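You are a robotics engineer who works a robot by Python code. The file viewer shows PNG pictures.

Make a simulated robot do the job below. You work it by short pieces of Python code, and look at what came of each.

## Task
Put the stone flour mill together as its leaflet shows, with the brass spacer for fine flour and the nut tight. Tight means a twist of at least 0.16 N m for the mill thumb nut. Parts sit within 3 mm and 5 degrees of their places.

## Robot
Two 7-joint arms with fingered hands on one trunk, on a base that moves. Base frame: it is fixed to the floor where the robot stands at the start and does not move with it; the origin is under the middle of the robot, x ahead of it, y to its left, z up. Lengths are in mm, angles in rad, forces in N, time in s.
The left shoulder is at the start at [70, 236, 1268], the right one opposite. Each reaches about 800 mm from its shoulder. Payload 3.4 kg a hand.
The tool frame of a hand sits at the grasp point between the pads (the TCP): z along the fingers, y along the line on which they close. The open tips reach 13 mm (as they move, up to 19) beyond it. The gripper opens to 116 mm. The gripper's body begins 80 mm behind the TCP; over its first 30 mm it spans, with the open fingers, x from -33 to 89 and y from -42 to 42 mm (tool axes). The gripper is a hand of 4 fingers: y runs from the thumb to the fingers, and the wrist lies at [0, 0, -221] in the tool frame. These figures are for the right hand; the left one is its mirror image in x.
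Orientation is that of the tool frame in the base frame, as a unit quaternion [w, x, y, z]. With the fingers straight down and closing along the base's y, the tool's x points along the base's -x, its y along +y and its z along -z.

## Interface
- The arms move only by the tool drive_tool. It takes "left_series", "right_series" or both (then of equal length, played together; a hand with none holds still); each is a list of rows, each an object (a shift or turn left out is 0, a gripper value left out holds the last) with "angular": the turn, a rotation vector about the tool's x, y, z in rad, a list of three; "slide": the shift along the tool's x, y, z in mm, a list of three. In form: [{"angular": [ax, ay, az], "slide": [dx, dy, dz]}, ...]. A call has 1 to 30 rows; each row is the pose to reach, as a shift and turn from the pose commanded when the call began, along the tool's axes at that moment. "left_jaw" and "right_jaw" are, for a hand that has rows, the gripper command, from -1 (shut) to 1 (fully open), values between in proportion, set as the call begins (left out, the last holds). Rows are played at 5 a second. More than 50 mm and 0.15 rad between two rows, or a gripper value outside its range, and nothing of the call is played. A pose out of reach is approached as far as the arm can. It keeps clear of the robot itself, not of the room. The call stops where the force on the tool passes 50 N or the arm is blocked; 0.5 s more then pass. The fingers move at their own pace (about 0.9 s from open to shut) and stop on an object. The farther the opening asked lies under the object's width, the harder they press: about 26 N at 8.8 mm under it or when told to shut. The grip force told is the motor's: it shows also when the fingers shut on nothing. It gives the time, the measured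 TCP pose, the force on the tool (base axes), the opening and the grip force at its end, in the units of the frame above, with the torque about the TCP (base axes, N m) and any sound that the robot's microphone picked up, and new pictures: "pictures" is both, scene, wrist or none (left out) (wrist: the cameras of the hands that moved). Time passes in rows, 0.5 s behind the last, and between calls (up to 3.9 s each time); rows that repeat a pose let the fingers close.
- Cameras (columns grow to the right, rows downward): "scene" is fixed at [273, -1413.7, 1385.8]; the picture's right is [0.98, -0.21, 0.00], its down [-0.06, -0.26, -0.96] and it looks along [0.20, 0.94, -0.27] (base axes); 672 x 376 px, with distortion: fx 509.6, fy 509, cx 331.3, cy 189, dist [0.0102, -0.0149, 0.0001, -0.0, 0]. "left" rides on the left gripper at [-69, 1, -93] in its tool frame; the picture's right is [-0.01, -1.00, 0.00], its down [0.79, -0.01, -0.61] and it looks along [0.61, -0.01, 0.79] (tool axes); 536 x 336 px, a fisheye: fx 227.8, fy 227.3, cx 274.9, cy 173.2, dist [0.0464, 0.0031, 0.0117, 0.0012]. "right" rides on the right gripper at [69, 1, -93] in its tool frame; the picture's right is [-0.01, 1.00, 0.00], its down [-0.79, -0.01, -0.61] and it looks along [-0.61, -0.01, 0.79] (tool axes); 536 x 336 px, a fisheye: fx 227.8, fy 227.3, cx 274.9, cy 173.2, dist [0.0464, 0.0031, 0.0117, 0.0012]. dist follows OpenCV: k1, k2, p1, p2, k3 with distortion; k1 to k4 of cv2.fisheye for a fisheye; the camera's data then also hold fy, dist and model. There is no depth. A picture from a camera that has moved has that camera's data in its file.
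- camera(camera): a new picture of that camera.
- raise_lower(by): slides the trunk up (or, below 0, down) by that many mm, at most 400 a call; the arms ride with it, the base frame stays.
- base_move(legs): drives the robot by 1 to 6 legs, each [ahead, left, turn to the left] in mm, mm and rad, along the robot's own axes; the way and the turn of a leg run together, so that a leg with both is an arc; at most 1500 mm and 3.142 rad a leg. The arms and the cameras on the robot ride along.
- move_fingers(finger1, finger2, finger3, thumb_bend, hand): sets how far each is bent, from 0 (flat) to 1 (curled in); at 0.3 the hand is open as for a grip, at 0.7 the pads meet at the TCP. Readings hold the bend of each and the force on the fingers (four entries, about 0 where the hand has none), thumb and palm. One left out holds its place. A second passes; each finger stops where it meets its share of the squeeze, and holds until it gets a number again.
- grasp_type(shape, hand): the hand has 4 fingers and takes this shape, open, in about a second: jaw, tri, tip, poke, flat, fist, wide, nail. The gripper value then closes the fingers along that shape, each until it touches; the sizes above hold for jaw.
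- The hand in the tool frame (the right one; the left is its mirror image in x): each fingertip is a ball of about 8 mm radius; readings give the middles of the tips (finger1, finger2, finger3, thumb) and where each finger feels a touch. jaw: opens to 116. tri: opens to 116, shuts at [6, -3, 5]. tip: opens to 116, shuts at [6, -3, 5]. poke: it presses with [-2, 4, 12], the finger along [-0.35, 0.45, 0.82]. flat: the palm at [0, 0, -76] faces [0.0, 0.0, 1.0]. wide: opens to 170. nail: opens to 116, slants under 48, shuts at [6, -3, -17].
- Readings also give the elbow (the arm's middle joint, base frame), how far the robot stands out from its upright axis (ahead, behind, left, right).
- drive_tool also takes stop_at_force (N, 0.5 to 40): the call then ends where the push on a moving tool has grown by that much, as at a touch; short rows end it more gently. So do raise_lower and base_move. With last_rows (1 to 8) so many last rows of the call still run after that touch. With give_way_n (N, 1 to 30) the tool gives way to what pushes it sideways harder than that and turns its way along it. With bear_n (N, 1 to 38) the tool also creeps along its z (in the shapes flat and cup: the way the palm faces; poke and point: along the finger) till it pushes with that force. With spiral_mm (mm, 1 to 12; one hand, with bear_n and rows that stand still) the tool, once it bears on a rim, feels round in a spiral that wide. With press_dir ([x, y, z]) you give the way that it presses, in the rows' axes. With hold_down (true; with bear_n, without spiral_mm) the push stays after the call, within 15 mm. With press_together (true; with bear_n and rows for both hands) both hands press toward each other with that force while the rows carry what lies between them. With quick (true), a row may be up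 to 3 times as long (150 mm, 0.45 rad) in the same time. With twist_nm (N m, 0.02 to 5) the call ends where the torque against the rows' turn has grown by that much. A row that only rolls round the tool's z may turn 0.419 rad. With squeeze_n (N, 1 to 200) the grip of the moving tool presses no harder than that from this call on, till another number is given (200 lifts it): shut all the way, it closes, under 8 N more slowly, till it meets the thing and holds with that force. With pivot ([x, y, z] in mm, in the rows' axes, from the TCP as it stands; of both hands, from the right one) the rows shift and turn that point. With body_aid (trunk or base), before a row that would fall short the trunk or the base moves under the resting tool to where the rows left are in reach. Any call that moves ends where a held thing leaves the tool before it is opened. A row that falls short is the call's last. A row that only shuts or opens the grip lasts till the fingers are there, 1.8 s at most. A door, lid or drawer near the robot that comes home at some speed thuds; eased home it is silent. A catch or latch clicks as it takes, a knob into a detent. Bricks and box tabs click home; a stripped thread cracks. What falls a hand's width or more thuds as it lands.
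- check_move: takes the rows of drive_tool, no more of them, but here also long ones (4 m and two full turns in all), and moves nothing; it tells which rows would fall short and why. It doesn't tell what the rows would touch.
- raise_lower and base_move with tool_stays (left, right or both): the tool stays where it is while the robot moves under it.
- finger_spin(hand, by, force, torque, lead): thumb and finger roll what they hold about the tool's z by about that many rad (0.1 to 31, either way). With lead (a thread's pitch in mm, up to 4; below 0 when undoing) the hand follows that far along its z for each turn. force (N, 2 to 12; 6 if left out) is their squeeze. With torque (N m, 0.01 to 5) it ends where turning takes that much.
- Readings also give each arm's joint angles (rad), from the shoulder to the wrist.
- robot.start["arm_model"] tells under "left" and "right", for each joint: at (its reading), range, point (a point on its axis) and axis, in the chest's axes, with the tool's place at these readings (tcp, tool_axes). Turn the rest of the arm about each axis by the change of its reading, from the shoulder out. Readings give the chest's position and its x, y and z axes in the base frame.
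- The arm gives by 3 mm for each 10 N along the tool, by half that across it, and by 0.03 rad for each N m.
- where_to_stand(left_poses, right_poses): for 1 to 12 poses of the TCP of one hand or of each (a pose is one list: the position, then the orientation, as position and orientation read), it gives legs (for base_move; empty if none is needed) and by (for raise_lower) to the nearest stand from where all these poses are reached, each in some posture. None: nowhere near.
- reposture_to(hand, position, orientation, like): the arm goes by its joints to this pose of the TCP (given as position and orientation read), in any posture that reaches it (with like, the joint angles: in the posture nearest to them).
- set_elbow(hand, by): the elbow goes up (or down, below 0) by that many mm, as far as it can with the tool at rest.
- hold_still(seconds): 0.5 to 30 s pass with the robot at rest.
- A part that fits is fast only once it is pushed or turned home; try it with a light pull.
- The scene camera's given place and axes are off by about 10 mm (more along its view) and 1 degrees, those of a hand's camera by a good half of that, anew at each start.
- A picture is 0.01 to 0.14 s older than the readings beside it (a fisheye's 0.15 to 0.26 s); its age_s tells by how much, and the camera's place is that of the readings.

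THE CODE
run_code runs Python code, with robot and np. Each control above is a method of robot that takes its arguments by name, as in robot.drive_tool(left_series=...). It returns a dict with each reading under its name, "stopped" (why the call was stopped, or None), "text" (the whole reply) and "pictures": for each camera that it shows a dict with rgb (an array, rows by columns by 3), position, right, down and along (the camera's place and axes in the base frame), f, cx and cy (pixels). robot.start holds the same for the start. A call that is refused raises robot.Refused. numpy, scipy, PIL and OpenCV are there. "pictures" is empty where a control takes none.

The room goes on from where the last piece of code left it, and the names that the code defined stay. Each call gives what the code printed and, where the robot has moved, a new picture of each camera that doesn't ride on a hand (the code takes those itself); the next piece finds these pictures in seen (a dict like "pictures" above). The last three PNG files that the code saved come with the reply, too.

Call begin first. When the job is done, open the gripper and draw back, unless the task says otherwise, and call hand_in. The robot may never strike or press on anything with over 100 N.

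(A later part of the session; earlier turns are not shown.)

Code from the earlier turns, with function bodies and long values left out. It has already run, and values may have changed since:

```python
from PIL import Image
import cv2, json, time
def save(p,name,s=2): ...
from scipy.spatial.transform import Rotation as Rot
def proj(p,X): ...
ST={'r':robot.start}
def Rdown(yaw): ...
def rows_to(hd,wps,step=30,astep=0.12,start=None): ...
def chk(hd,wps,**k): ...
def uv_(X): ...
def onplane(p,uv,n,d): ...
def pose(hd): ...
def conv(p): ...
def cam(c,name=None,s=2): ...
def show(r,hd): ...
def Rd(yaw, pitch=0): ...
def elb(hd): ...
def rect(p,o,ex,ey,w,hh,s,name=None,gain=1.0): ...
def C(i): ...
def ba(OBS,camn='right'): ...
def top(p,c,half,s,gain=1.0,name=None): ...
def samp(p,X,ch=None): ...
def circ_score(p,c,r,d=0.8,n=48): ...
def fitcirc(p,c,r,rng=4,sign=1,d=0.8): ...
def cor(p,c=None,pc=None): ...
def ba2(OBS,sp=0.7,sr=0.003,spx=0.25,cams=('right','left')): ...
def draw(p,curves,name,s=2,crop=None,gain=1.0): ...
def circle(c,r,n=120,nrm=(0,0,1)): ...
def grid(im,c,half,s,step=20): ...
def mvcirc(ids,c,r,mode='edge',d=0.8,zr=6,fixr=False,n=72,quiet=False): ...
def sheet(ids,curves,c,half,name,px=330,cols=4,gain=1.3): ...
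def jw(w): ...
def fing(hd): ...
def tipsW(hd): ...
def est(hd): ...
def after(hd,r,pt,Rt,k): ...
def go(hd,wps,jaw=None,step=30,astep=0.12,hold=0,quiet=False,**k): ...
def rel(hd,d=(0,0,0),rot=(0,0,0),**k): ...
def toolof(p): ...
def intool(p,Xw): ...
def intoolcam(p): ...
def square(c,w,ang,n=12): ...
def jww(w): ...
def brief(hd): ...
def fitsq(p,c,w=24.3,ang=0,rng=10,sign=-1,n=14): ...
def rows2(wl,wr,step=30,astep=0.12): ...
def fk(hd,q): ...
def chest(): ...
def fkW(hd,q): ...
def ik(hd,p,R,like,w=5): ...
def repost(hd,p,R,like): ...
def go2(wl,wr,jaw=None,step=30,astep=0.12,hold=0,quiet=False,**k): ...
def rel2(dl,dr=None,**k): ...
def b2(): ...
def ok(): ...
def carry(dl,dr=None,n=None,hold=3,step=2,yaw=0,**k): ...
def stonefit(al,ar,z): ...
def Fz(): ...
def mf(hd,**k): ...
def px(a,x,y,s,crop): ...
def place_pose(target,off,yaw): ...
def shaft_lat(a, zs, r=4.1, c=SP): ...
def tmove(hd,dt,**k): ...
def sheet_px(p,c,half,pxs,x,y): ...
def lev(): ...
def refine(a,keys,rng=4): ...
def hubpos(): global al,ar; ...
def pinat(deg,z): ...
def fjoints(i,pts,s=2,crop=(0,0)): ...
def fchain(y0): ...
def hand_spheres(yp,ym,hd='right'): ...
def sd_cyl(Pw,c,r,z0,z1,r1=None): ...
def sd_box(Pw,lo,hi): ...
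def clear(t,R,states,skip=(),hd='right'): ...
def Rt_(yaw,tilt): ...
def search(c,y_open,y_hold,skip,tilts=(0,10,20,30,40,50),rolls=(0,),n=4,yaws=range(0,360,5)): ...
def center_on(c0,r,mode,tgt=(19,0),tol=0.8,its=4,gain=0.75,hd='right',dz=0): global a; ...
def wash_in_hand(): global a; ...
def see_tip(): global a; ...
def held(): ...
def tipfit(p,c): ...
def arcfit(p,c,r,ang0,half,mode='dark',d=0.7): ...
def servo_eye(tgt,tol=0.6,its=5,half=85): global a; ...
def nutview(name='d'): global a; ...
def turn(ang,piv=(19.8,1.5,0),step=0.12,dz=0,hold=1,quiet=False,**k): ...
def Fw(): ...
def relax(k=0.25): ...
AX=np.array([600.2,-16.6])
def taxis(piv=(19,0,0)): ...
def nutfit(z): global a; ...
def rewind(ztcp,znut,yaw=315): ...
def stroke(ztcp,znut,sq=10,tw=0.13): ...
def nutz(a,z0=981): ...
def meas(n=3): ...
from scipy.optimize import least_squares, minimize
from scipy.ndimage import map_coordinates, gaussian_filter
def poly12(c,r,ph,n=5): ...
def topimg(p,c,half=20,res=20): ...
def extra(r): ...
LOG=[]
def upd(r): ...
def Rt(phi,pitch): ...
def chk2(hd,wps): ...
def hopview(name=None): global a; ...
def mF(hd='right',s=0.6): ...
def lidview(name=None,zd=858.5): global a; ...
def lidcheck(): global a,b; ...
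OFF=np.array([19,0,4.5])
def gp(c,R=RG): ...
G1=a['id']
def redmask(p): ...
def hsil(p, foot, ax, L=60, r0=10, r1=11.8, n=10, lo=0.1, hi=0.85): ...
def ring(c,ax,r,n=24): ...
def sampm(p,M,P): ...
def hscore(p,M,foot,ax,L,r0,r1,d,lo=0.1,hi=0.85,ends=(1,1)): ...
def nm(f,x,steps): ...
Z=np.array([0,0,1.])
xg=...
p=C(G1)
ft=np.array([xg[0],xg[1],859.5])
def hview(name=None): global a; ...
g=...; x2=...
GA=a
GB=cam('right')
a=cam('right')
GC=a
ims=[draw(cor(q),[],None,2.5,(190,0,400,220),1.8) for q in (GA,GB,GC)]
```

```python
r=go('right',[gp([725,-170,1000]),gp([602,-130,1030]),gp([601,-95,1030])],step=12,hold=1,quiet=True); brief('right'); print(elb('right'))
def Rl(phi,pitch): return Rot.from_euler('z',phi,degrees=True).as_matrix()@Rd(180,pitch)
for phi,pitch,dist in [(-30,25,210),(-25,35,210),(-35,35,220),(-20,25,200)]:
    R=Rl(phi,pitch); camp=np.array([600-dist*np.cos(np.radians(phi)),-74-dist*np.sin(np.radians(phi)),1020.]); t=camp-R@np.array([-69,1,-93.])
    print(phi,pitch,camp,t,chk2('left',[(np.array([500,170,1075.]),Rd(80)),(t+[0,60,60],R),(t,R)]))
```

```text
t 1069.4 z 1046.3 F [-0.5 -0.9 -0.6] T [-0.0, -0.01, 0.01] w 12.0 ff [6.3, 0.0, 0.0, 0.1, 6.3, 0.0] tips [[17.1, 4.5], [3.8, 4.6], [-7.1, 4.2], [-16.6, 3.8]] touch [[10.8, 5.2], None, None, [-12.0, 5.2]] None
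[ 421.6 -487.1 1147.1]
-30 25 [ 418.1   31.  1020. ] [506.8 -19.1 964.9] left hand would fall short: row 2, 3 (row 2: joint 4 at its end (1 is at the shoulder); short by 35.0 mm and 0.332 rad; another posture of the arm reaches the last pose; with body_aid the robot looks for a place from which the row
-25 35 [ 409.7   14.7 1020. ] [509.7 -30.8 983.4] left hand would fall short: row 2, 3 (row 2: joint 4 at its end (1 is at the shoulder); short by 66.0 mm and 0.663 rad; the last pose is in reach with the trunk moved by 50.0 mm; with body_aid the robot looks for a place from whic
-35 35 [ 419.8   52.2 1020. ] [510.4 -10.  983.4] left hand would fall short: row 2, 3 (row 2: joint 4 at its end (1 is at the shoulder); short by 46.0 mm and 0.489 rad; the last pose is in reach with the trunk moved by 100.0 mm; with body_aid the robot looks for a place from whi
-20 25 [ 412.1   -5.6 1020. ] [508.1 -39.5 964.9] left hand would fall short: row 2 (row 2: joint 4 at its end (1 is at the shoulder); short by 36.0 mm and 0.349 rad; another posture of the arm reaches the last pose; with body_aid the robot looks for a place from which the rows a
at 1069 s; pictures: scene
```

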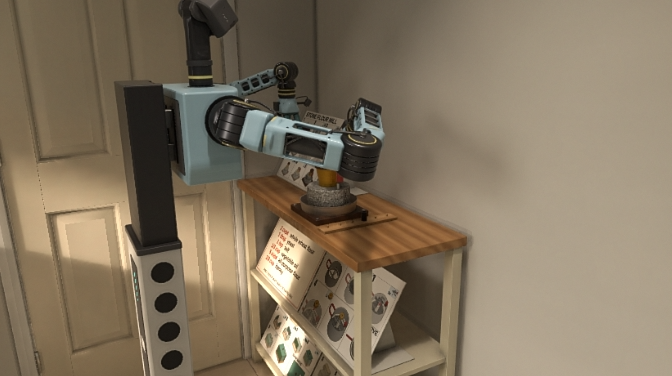

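```python
for phi,pitch,t in [(-35,0,(500,50,975)),(-35,0,(485,60,940)),(-35,10,(490,60,950)),(-50,15,(490,50,950)),(-60,20,(480,40,950)),(-90,20,(470,30,960)),(-90,30,(460,0,960))]:
    R=Rl(phi,pitch); t=np.array(t,float); camp=t+R@np.array([-69,1,-93.]); d=np.array([600,-74,962.])-camp
    dt=R.T@d; 
    print(phi,pitch,camp,'az',np.degrees(np.arctan2(d[1],d[0])).round(),'el',np.degrees(np.arctan2(d[2],np.hypot(*d[:2]))).round(),'tool dir',dt,chk2('left',[(np.array([500,170,1075.]),Rd(80)),(t+[0,40,60],R),(t,R)])[:100])
a=cam('right','d1')
```

```text
-35 0 [ 442.9   88.8 1068. ] az -46.0 el -25.0 tool dir [222.   43.2 106. ] every row is in reach
-35 0 [ 427.9   98.8 1033. ] az -45.0 el -16.0 tool dir [240.1  42.8  71. ] every row is in reach
-35 10 [ 420.5  107.4 1029.6] az -45.0 el -15.0 tool dir [235.5  45.7 110.2] every row is in reach
-50 15 [ 430.9  118.9 1022. ] az -49.0 el -13.0 tool dir [232.2  -5.6 124.3] every row is in reach
-60 20 [ 430.8  123.2 1013.8] az -49.0 el -11.0 tool dir [222.3 -47.9 136. ] left hand would fall short: row 2, 3 (row 2: joint 4 at its end (1 is at the shoulder); short by 13.
-90 20 [ 469.   126.6 1023.8] az -57.0 el -14.0 tool dir [ 167.4 -131.   126.7] every row is in reach
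-90 30 [ 459.   106.3 1006. ] az -52.0 el -11.0 tool dir [ 134.1 -141.   128.3] every row is in reach
pic 252 right [ 600.  -199.3 1064.2]
at 1069 s; pictures: scene, d1.png
```

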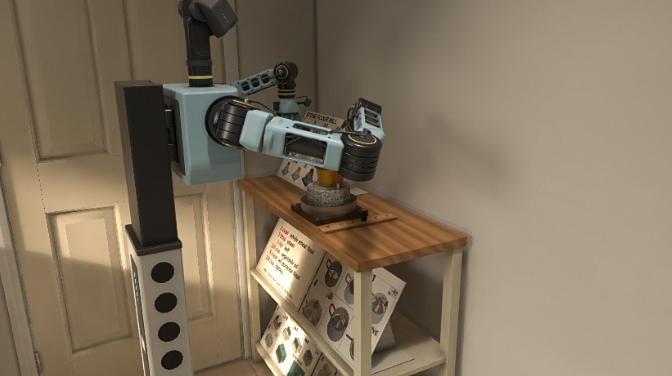

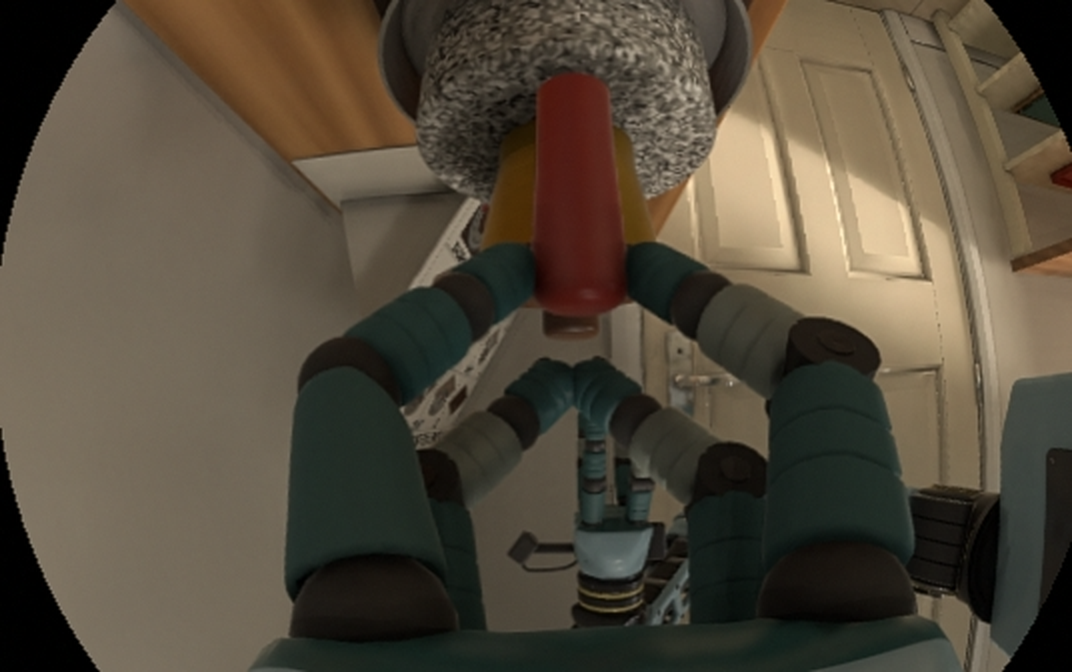

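```python
for phi,pitch,t in [(0,0,(500,0,985)),(0,0,(495,-20,975)),(10,0,(495,-20,975)),(-15,0,(495,-25,975)),(0,5,(500,-20,975)),(-15,0,(490,-40,975))]:
    R=Rl(phi,pitch); t=np.array(t,float); camp=t+R@np.array([-69,1,-93.]); d=np.array([600,-74,962.])-camp
    dt=R.T@d; 
    print(phi,pitch,t,camp,'az',np.degrees(np.arctan2(d[1],d[0])).round(),'el',np.degrees(np.arctan2(d[2],np.hypot(*d[:2]))).round(),'tool dir',dt,chk2('left',[(np.array([500,170,1075.]),Rd(80)),(t+[0,90,40],R),(t,R)])[:140])
print(ST['r']['right_joint angles'],elb('right'))
```

```text
0 0 [500.   0. 985.] [ 431.   -1. 1078.] az -23.0 el -32.0 tool dir [169.  73. 116.] every row is in reach
0 0 [495. -20. 975.] [ 426.  -21. 1068.] az -17.0 el -30.0 tool dir [174.  53. 106.] every row is in reach
10 0 [495. -20. 975.] [ 427.2  -33.  1068. ] az -13.0 el -31.0 tool dir [163.   70.4 106. ] left hand would fall short: row 3, 4 (row 3: joint 7 at its end (1 is at the shoulder); short by 2.0 mm and 0.157 rad; another posture of th
-15 0 [495. -25. 975.] [ 428.1   -8.1 1068. ] az -21.0 el -30.0 tool dir [183.1  19.2 106. ] every row is in reach
0 5 [500. -20. 975.] [ 423.2  -21.  1061.6] az -17.0 el -28.0 tool dir [167.5  53.  114.7] every row is in reach
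-15 0 [490. -40. 975.] [ 423.1  -23.1 1068. ] az -16.0 el -30.0 tool dir [184.1   3.4 106. ] every row is in reach
[1.227, 0.768, -1.185, 1.876, -1.354, 1.096, 0.977] [ 421.6 -487.1 1147.1]
at 1069 s; pictures: scene
```

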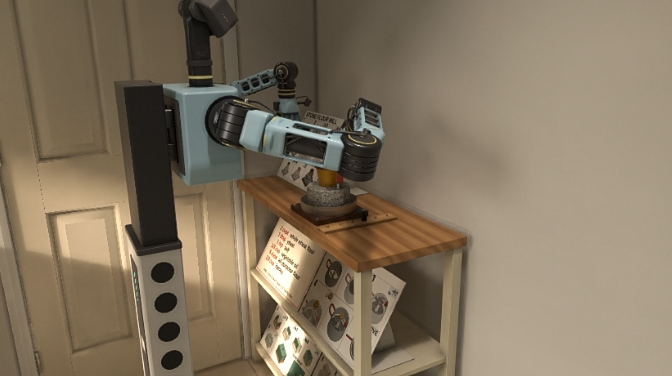

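```python
RL=Rl(-15,0)
r=go('left',[(np.array([500,170,1075.]),Rd(80))],step=20,astep=0.13,quiet=True)
r=go('left',[(np.array([478,110,1050.]),RL),(np.array([480,30,1010.]),RL)],step=15,astep=0.13,hold=1); 
r=go('left',[(np.array([486,-22,988.]),RL)],step=8,hold=2,stop_at_force=5); print(elb('left'))
b=cam('left','d1')
sheet([b['id']],[circle([600,-74,962],4,16),circle([600,-74,945],4,16)],np.array([600,-80,985.]),60,'d2',px=800,gain=1.6); brief('right')
```

```text
left t 1076.4 stop: None pos [ 478.6   30.  1008.4] z [-0.006, 0.008, -1.0] yaw 164.9 F [-0.1 -0.6  0.5] T [0.05, -0.01, -0.03] w 115.6 ff 0.0 J [1.35, 0.75, -1.29, 2.29, -1.61, 1.78, 2.82]
   > left joints allow a turn about the tool's z of: [5.76, -0.175]
left t 1079.2 stop: None pos [485.4 -22.2 986.8] z [-0.003, 0.005, -1.0] yaw 164.8 F [-0.2  0.1 -0.1] T [-0.01, 0.0, 0.02] w 115.6 ff 0.1 J [1.33, 0.55, -1.36, 2.16, -1.69, 1.76, 2.89]
   > left joints allow a turn about the tool's z of: [5.76, -0.175]
[ 455.9  277.4 1154.9]
pic 253 left [ 417.7   -6.5 1081.3]
t 1079.2 z 1046.5 F [ 0.3  0.4 -0.8] T [0.01, -0.0, -0.01] w 12.0 ff [6.2, 0.0, 0.0, 0.0, 6.3, 0.1] tips [[17.1, 4.5], [3.8, 4.6], [-7.1, 4.2], [-16.6, 3.8]] touch [[10.6, 5.1], None, None, [-11.9, 4.8]] None
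at 1079 s; pictures: scene, d1.png, d2.png
```

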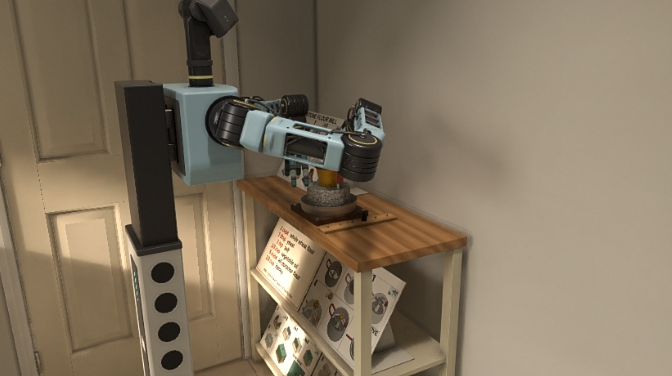

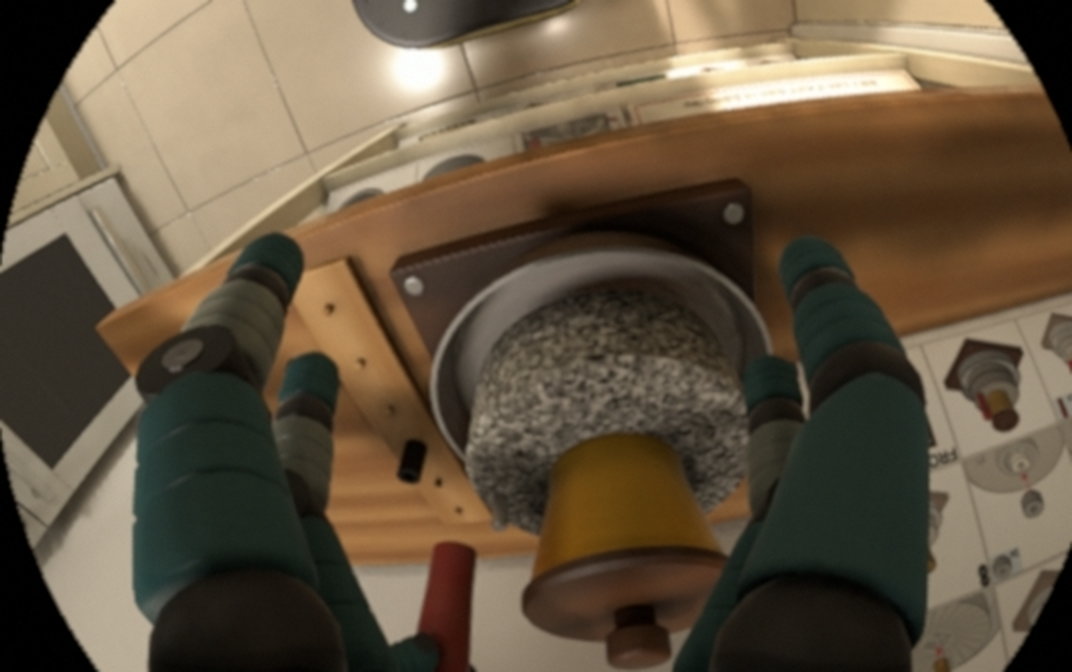

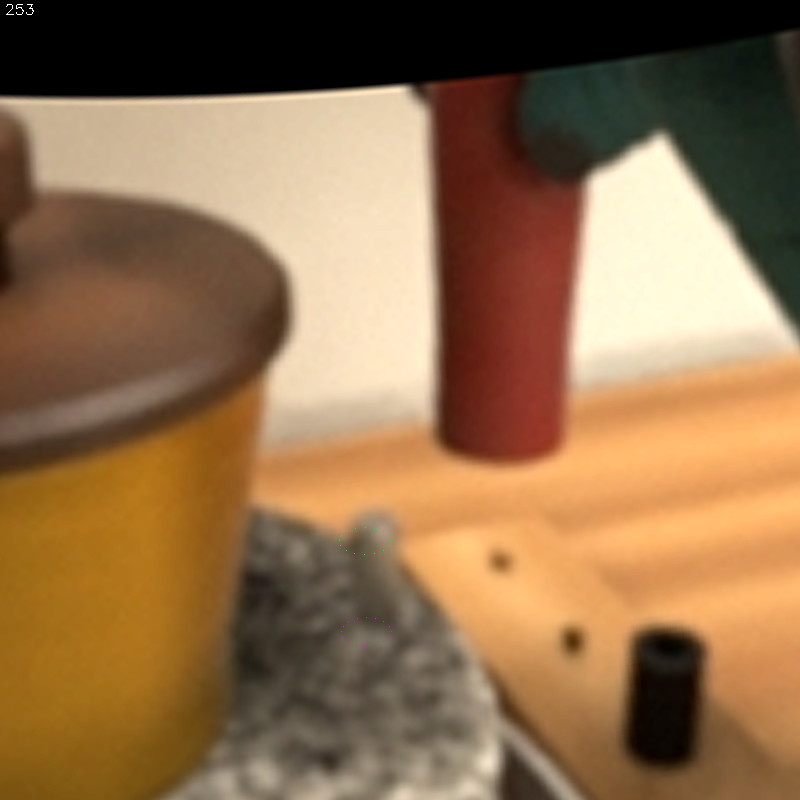

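```python
def twoview(name='d1',c=(600.5,-75,966),half=28):
    global a,b
    a=cam('right'); b=cam('left')
    ims=[sheet([q['id']],[],np.array(c,float),half,None,px=672,gain=g) for q,g in((a,2.0),(b,1.7))]
    for im in ims:
        for k in range(-5,6): cv2.line(im,(336+k*60,660),(336+k*60,671),(0,255,0),1)
    Image.fromarray(np.hstack(ims)).save(name+'.png')
r=rel('right',(0.5,19.5,-3),step=4,hold=2,quiet=True,stop_at_force=3); brief('right')
twoview()
def hfit(ps,foot0,ends):
    Ms=[redmask(p) for p in ps]
    def f(y,d):
        ax=np.array([y[3]/60,y[4]/60,1]); ax/=np.linalg.norm(ax)
        return sum(hscore(p,M,y[:3],ax,64,9.35,11.85,d,0.08,0.68,e) for p,M,e in zip(ps,Ms,ends))
    return nm(f,np.r_[foot0,0,0],[(2,[2,2,2,2,2]),(0.7,[.7]*5),(0.7,[.5]*5)])
t,R=toolof(a); g=t+R@OFF; print(g)
y=hfit([cor(a),cor(b)],g-[0,0,55],[(1,1),(1,0)]); print(y)
```

```text
t 1081.6 z 1044.5 F [ 0.1 -0.8  0. ] T [-0.01, 0.0, -0.01] w 12.0 ff [6.1, 0.0, 0.0, 0.1, 6.1, 0.0] tips [[17.1, 4.5], [3.8, 4.6], [-7.1, 4.2], [-16.6, 3.8]] touch [[10.5, 5.0], None, None, [-12.9, 4.8]] None
[ 600.2  -74.4 1027.9]
[600.6 -76.7 973.9  -1.3  -1.1]
at 1082 s; pictures: scene, d1.png
```

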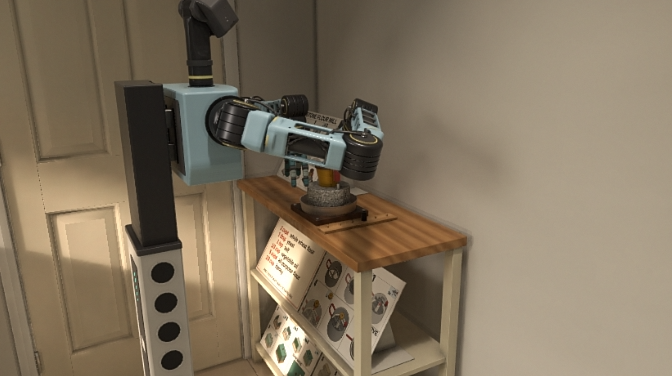

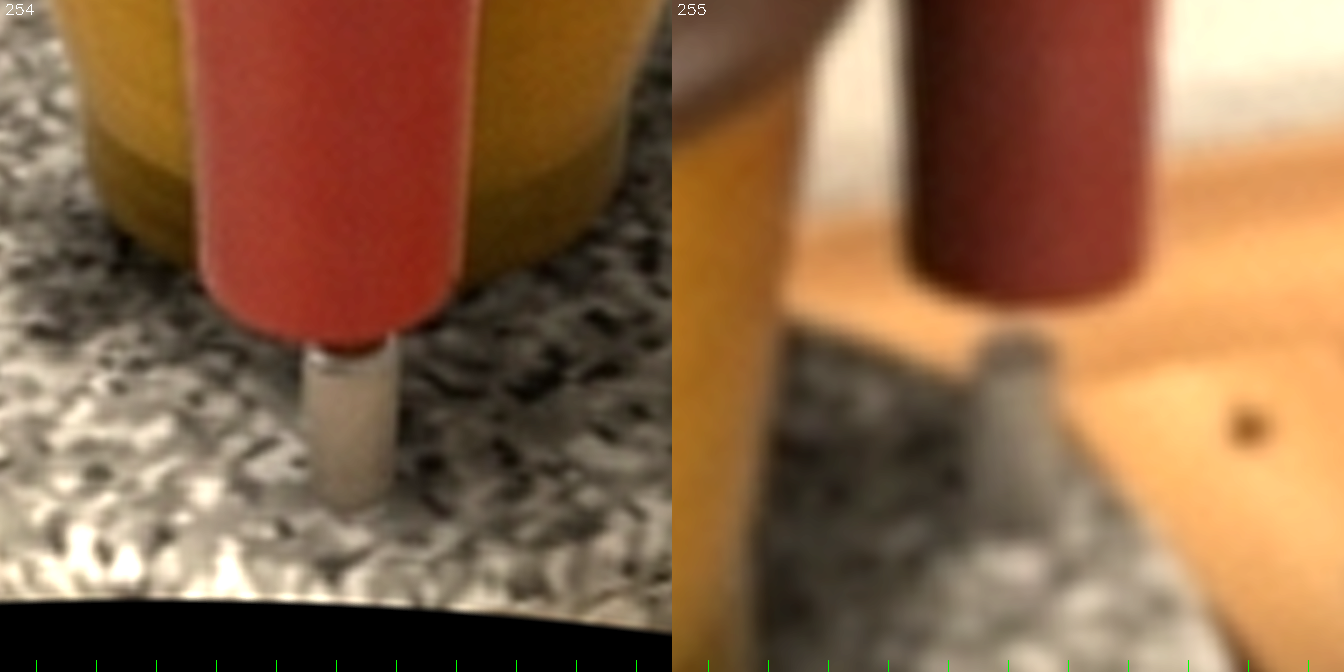

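```python
r=rel('right',(1.7,0.2,-6),step=2,hold=2,quiet=True,stop_at_force=3); brief('right')
twoview()
```

```text
t 1083.0 z 1037.8 F [-0.8 -0.4 -0.4] T [-0.04, -0.01, 0.01] w 12.0 ff [6.3, 0.1, 0.1, 0.0, 6.3, 0.0] tips [[17.1, 4.5], [3.8, 4.6], [-7.1, 4.2], [-16.6, 3.8]] touch [[10.3, 5.1], None, None, [-11.2, 4.7]] None
at 1083 s; pictures: scene, d1.png
```

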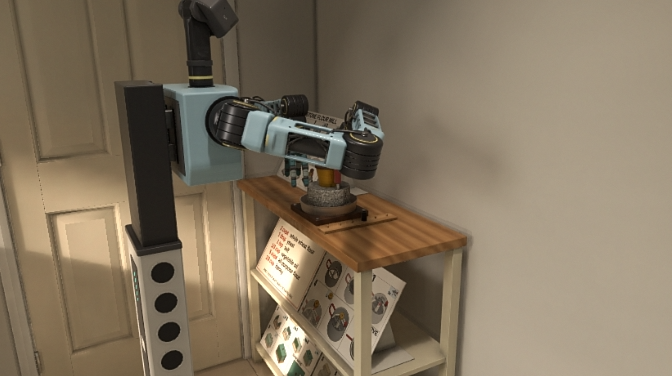

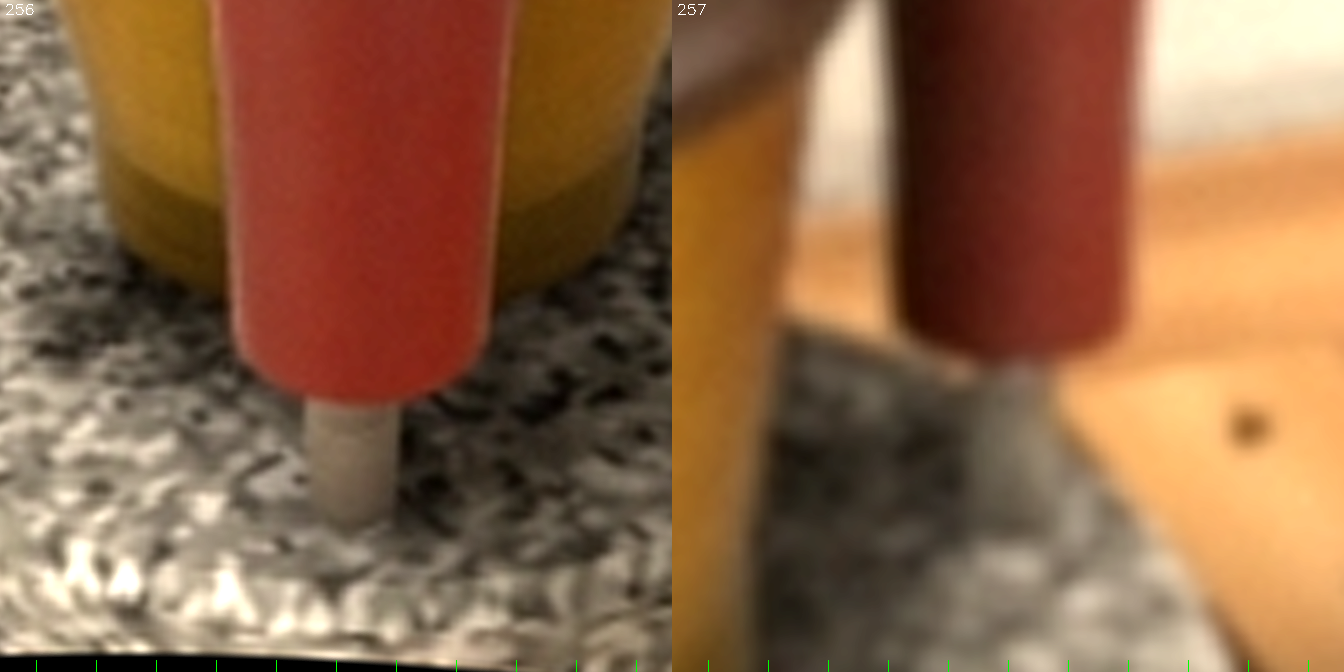

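```python
r=rel('right',(-0.7,0,-1.5),step=1,hold=1,quiet=True)
for k in range(6):
    r=rel('right',(0,0,-1.3),hold=1,quiet=True); f=mF('right',0.5); print(k,pose('right')[0].round(1),f)
    if f[2]>1.2: break
twoview(); brief('right')
```

```text
0 [ 604.   -64.6 1034.7] [-0.1  0.1 -0.3]
1 [ 604.2  -65.3 1033.1] [ 0.3  0.3 -0. ]
2 [ 604.1  -65.2 1033.1] [ 0.1 -0.2  0.1]
3 [ 602.6  -65.5 1031.6] [ 0.1  0.1 -0.1]
4 [ 601.7  -65.7 1030.1] [-0.2 -0.2  0.1]
5 [ 600.9  -65.  1029.5] [ 0.2  0.3 -0.2]
t 1090.3 z 1029.5 F [ 0.  -0.3 -0.7] T [-0.07, 0.05, -0.02] w 12.0 ff [6.4, 0.1, 0.0, 0.0, 6.3, 0.0] tips [[17.1, 4.5], [3.8, 4.6], [-7.1, 4.2], [-16.6, 3.8]] touch [[10.9, 4.8], None, None, [-11.6, 5.3]] None
at 1090 s; pictures: scene, d1.png
```

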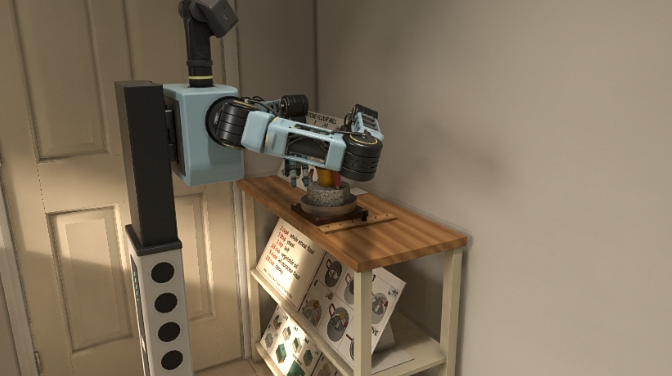

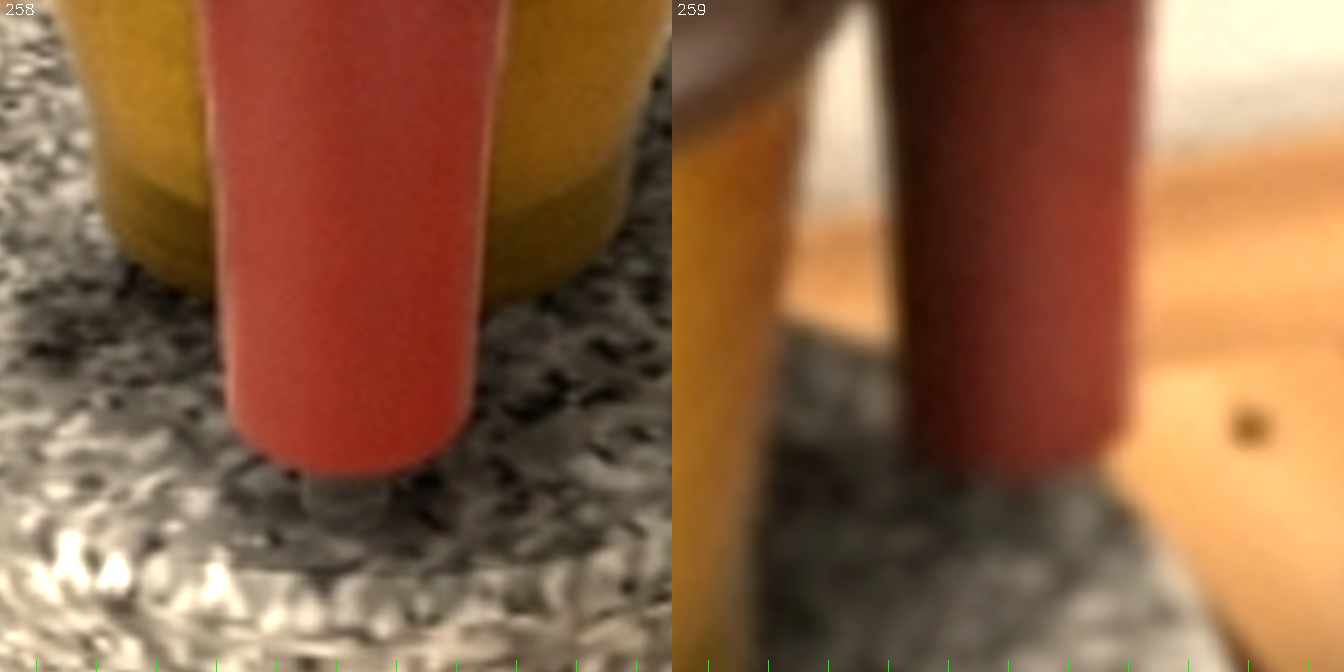

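```python
for k in range(12):
    dz=-2 if k<5 else -1
    r=rel('right',(0,0,dz),hold=1,quiet=True); f=mF('right',0.5); print(k,pose('right')[0].round(1),f,ST['r']['right_finger forces'])
    if f[2]>1.5: break
twoview(c=(600.5,-72,985),half=55); brief('right')
```

```text
0 [ 602.6  -64.3 1027.4] [-0.2  0.  -0.5] [6.2, 0.0, 0.0, 0.0, 6.3, 0.0]
1 [ 602.3  -64.6 1025.2] [ 0.3 -0.  -0.3] [6.2, 0.1, 0.0, 0.0, 6.2, 0.0]
2 [ 603.7  -64.6 1022.4] [-0.  -0.1  0. ] [6.2, 0.0, 0.0, 0.0, 6.2, 0.0]
3 [ 603.8  -63.9 1019.9] [-0.5 -0.4  0.2] [6.3, 0.0, 0.1, 0.0, 6.2, 0.1]
4 [ 603.6  -64.8 1017.1] [ 0.1 -0.2 -0.4] [6.3, 0.1, 0.0, 0.1, 6.4, 0.0]
5 [ 603.3  -64.9 1017.7] [ 0.3 -0.5 -0.1] [6.2, 0.0, 0.0, 0.0, 6.3, 0.1]
6 [ 601.7  -64.1 1016. ] [ 0.8 -1.   2.9] [6.8, 0.0, 0.0, 0.1, 7.3, 0.1]
t 1098.2 z 1016.0 F [-0.2 -0.7  2.7] T [-0.03, -0.04, -0.01] w 12.1 ff [6.8, 0.0, 0.0, 0.1, 7.3, 0.1] tips [[17.1, 4.5], [3.8, 4.6], [-7.1, 4.2], [-16.6, 3.8]] touch [[11.1, 5.2], None, None, [-11.4, 5.1]] None
at 1098 s; pictures: scene, d1.png
```

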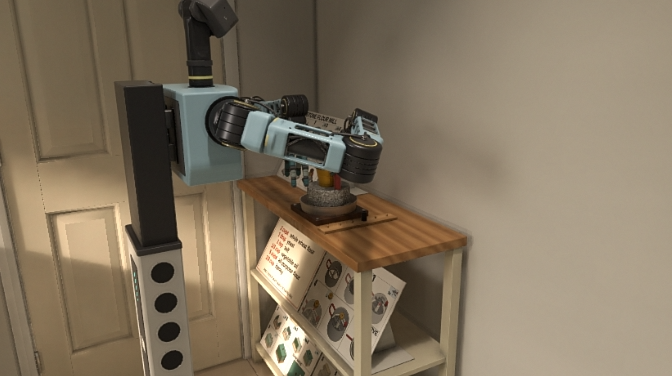

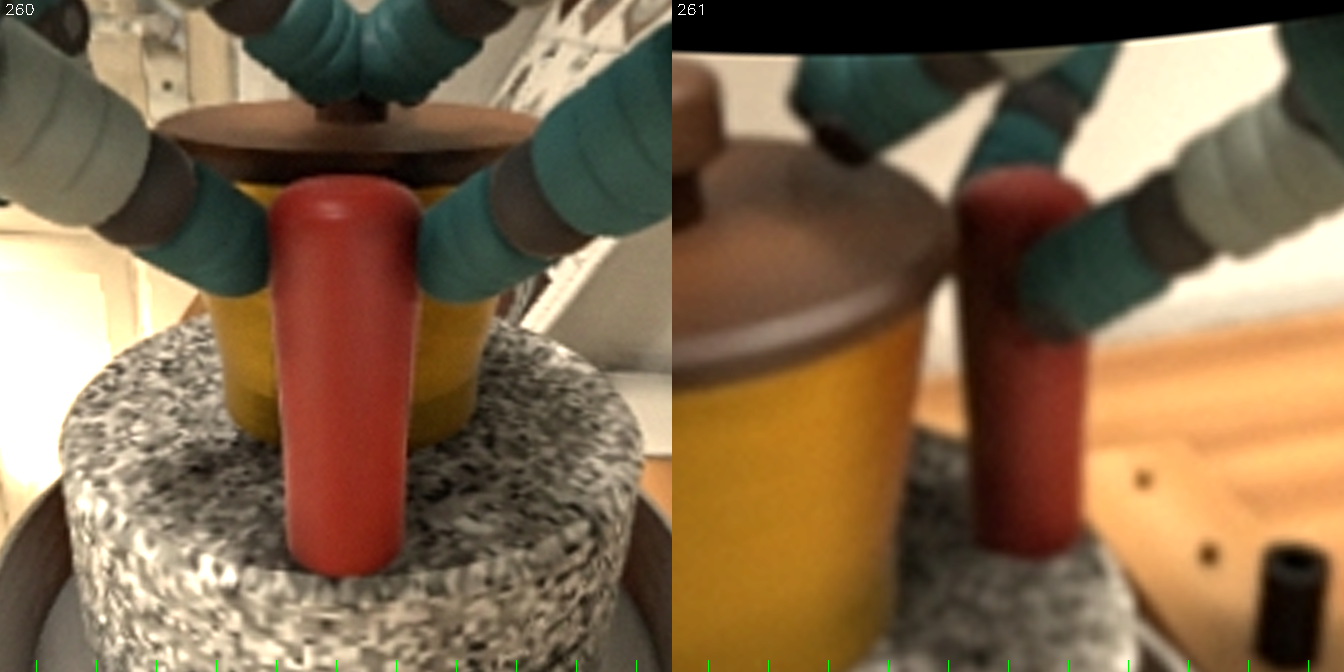

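```python
r=rel('right',(0,0,0.8),hold=1,quiet=True)
r=rel('right',(0,0,0),jaw=jw(44),hold=5,quiet=True); brief('right')
r=rel('right',(0,-25,20),step=5,hold=1,quiet=True,stop_at_force=4); brief('right')
r=rel('right',(0,-55,0),step=12,hold=2,quiet=True,jaw=1); brief('right')
twoview(c=(600.5,-50,965),half=90)
FA,FB=a,b
save(a,'d2.png',2)
```

```text
t 1100.9 z 1017.7 F [-0.6 -0.8 -0.4] T [-0.03, -0.01, -0.01] w 44.1 ff [0.0, 0.0, 0.0, 0.0, 0.0, 0.0] tips [[29.7, 5.4], [29.9, 5.3], [-30.5, 4.8], [-30.0, 4.5]] touch [] None
t 1102.8 z 1036.6 F [-0.1 -0.8  1. ] T [-0.01, 0.01, 0.0] w 44.1 ff [0.0, 0.0, 0.0, 0.0, 0.0, 0.0] tips [[29.7, 5.4], [29.9, 5.3], [-30.5, 4.8], [-30.0, 4.5]] touch [] None
t 1104.2 z 1037.5 F [ 0.5 -0.4  0.2] T [0.0, 0.0, -0.01] w 114.7 ff [0.0, 0.1, 0.0, 0.0, 0.1, 0.1] tips [[66.1, 4.4], [66.3, 5.0], [-66.0, 3.9], [-66.2, 3.7]] touch [] None
at 1104 s; pictures: scene, d1.png, d2.png
```

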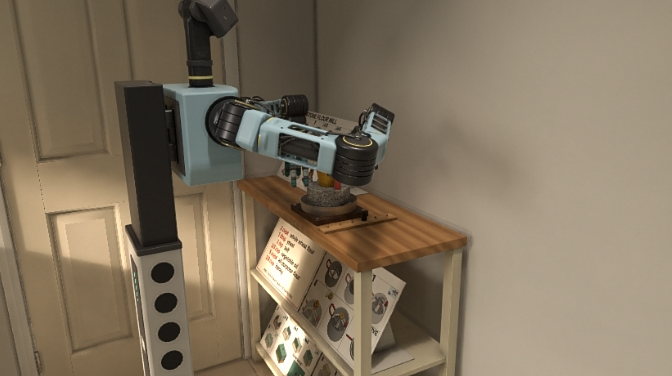

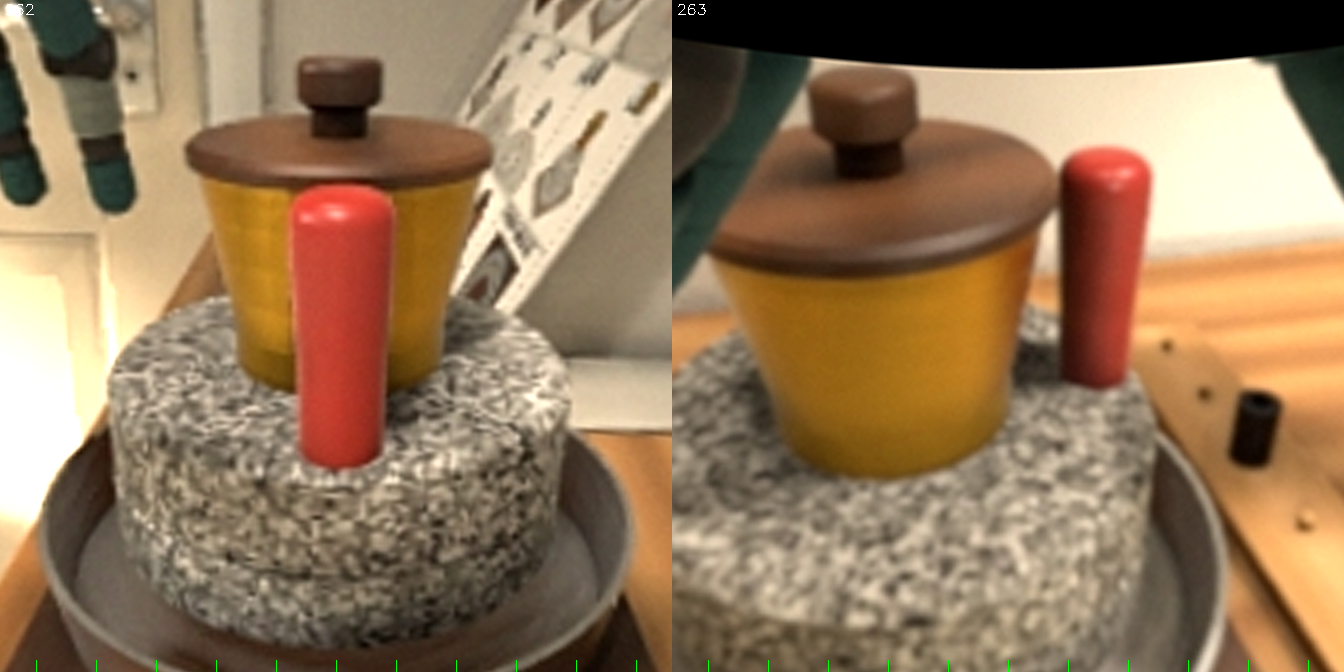

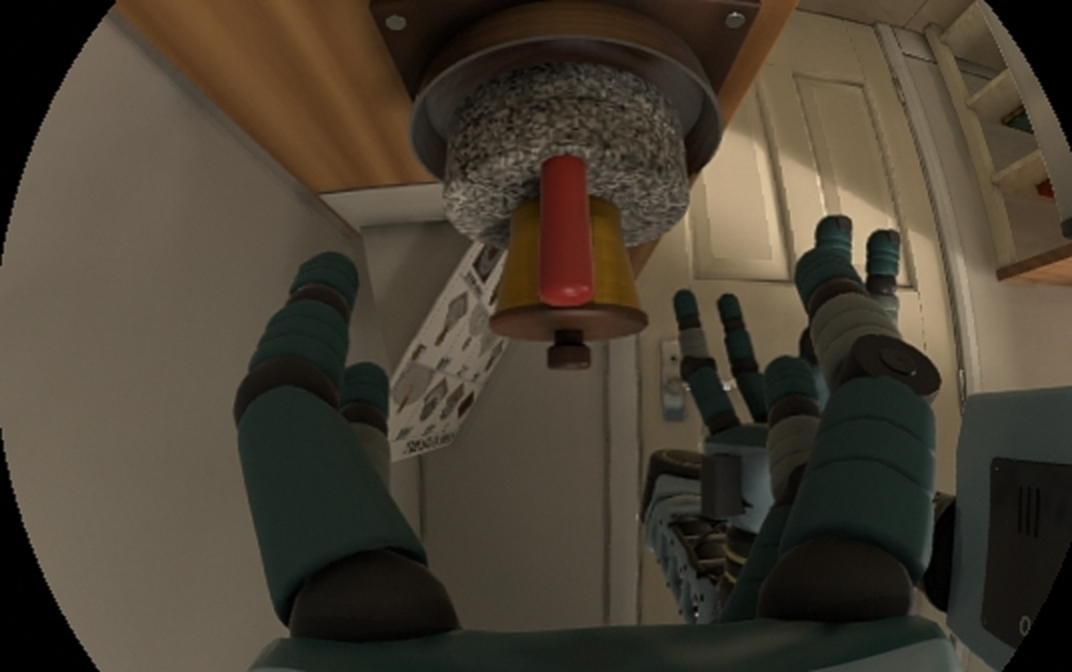

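```python
r=go('left',[(np.array([480,30,1020.]),RL),(np.array([480,120,1070.]),RL)],step=15,quiet=True)
r=go('left',[(np.array([500,220,1090.]),Rd(80))],step=15,astep=0.13,quiet=True,hold=1); print(pose('left')[0],elb('left'))
r=go('right',[(np.array([600,-170,1100.]),Rd(120))],step=15,quiet=True)
r=go('right',[(np.array([590,-20,1110.]),Rd(180))],step=15,hold=2); 
a=cam('right','d1'); FT=a; p=cor(a)
cl=mvcirc([p],[AX[0],AX[1],1009.5],42.7,'edge',0.8,zr=0)
cr=mvcirc([p],[AX[0],AX[1],898],93.5,'ridge',1.5,zr=0)
y=hfit([cor(FA),cor(FB)],np.array([602,-75,945.]),[(1,1),(1,1)]); print('handle',y,'tilt deg',np.degrees(np.hypot(y[3],y[4])/60))
sheet([FT['id'],FA['id'],FB['id']],[circle([cl[0],cl[1],1009.5],42.7,80),circle([cl[0],cl[1],944],70,120),circle([cl[0],cl[1],945],31.3,60),circle([cl[0],cl[1],898],94,120)],np.array([600,-16,960.]),105,'d2',px=520,cols=3,gain=1.6)
```

```text
[ 502.3  220.  1091.5] [ 293.3  421.1 1211.6]
right t 1115.7 stop: None pos [ 589.   -20.7 1107.8] z [-0.003, -0.004, -1.0] yaw -180.0 F [-0.   0.3 -0.2] T [-0.02, -0.03, 0.04] w 114.7 ff 0.0 J [1.76, 0.06, -1.41, 1.34, -1.42, 1.78, -0.26]
   > right joints allow a turn about the tool's z of: [3.316, -2.618]
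pic 264 right [ 658.   -21.  1202.6]
circ [ 599.9  -15.9 1009.5   43.3] -0.652
circ [599.  -16.6 898.   93.3] -0.411
handle [603.1 -77.5 947.7  -1.3   1.6] tilt deg 1.9879948714256714
at 1116 s; pictures: scene, d1.png, d2.png
```

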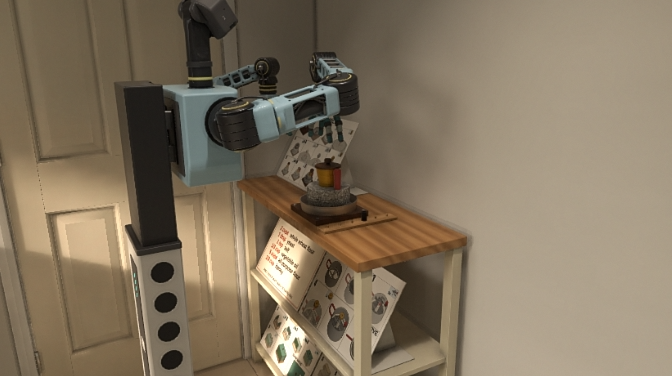

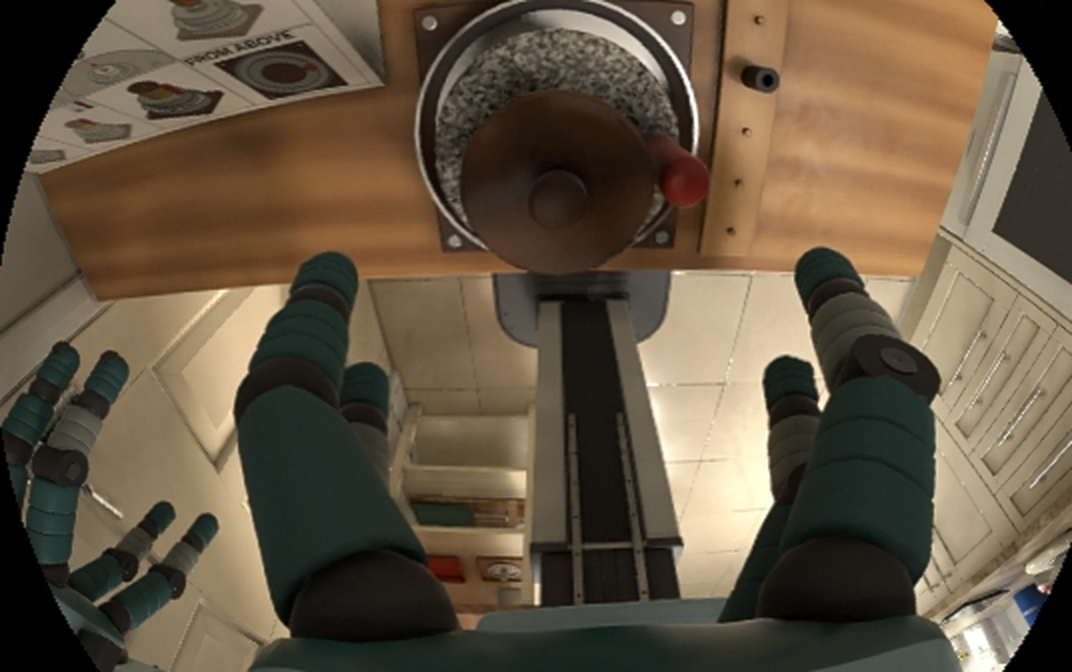

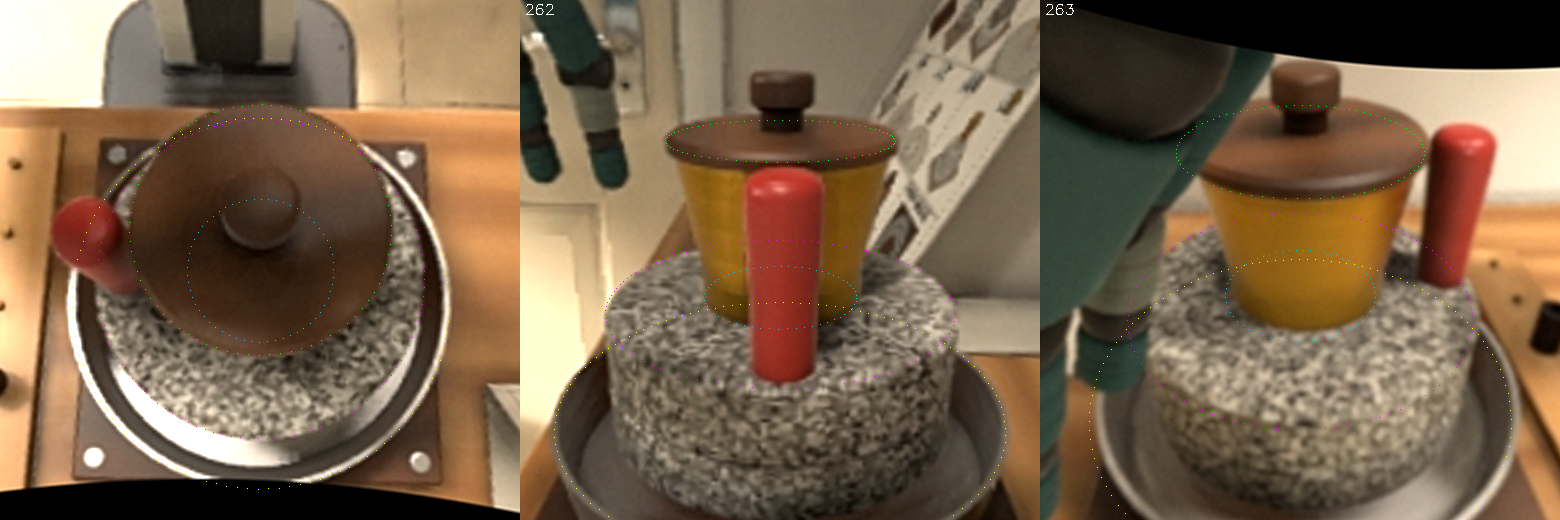

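```python
r=go('right',[(np.array([540,-280,1120.]),Rd(180))],step=20,jaw=1,hold=1)
r=upd(robot.hold_still(seconds=2)); print(r['left_grip_width'],r['right_grip_width'],pose('left')[0],pose('right')[0]); print(LOG)
s=cam('scene'); Image.fromarray(cv2.resize(s['rgb'][120:270,230:480],None,fx=4,fy=4,interpolation=cv2.INTER_CUBIC)).save('d1.png')
```

```text
right t 1119.1 stop: None pos [ 537.9 -279.  1120.4] z [-0.002, -0.002, -1.0] yaw 179.9 F [-0.2 -0.2 -0.3] T [0.03, 0.0, 0.01] w 114.7 ff 0.0 J [1.81, 0.99, -1.38, 2.04, -1.26, 1.85, -0.46]
   > right joints allow a turn about the tool's z of: [3.491, -2.443]
115.6 114.7 [ 502.4  219.5 1091.1] [ 537.7 -279.  1120.4]
[(991.0, ["stopped in row 16 (right hand): the force on the tool changed by as much as was asked; the commanded pose now lies on the row's line, as far along as the tool got"])]
at 1121 s; pictures: scene, d1.png
```

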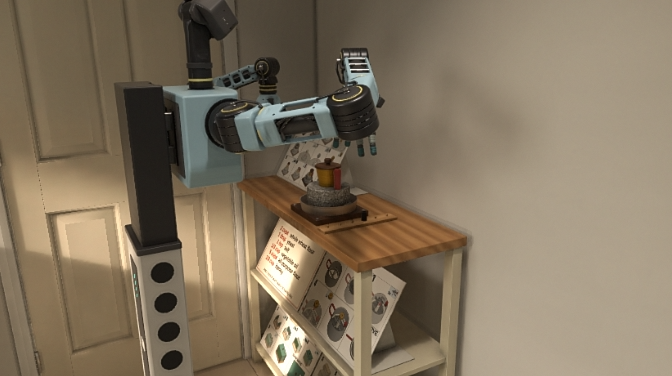

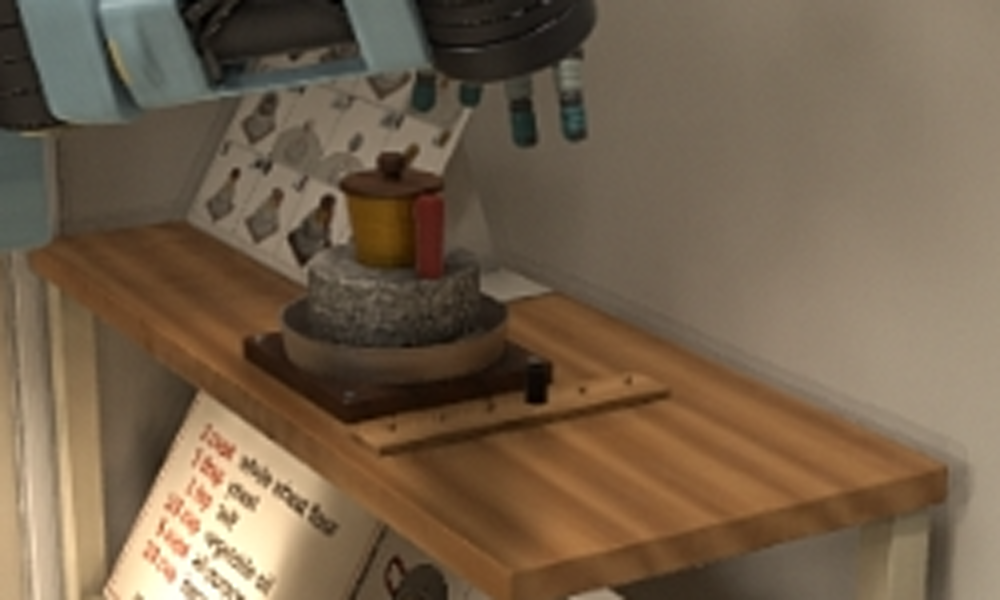

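Request:
hand_in()

```text
Handed in.
```

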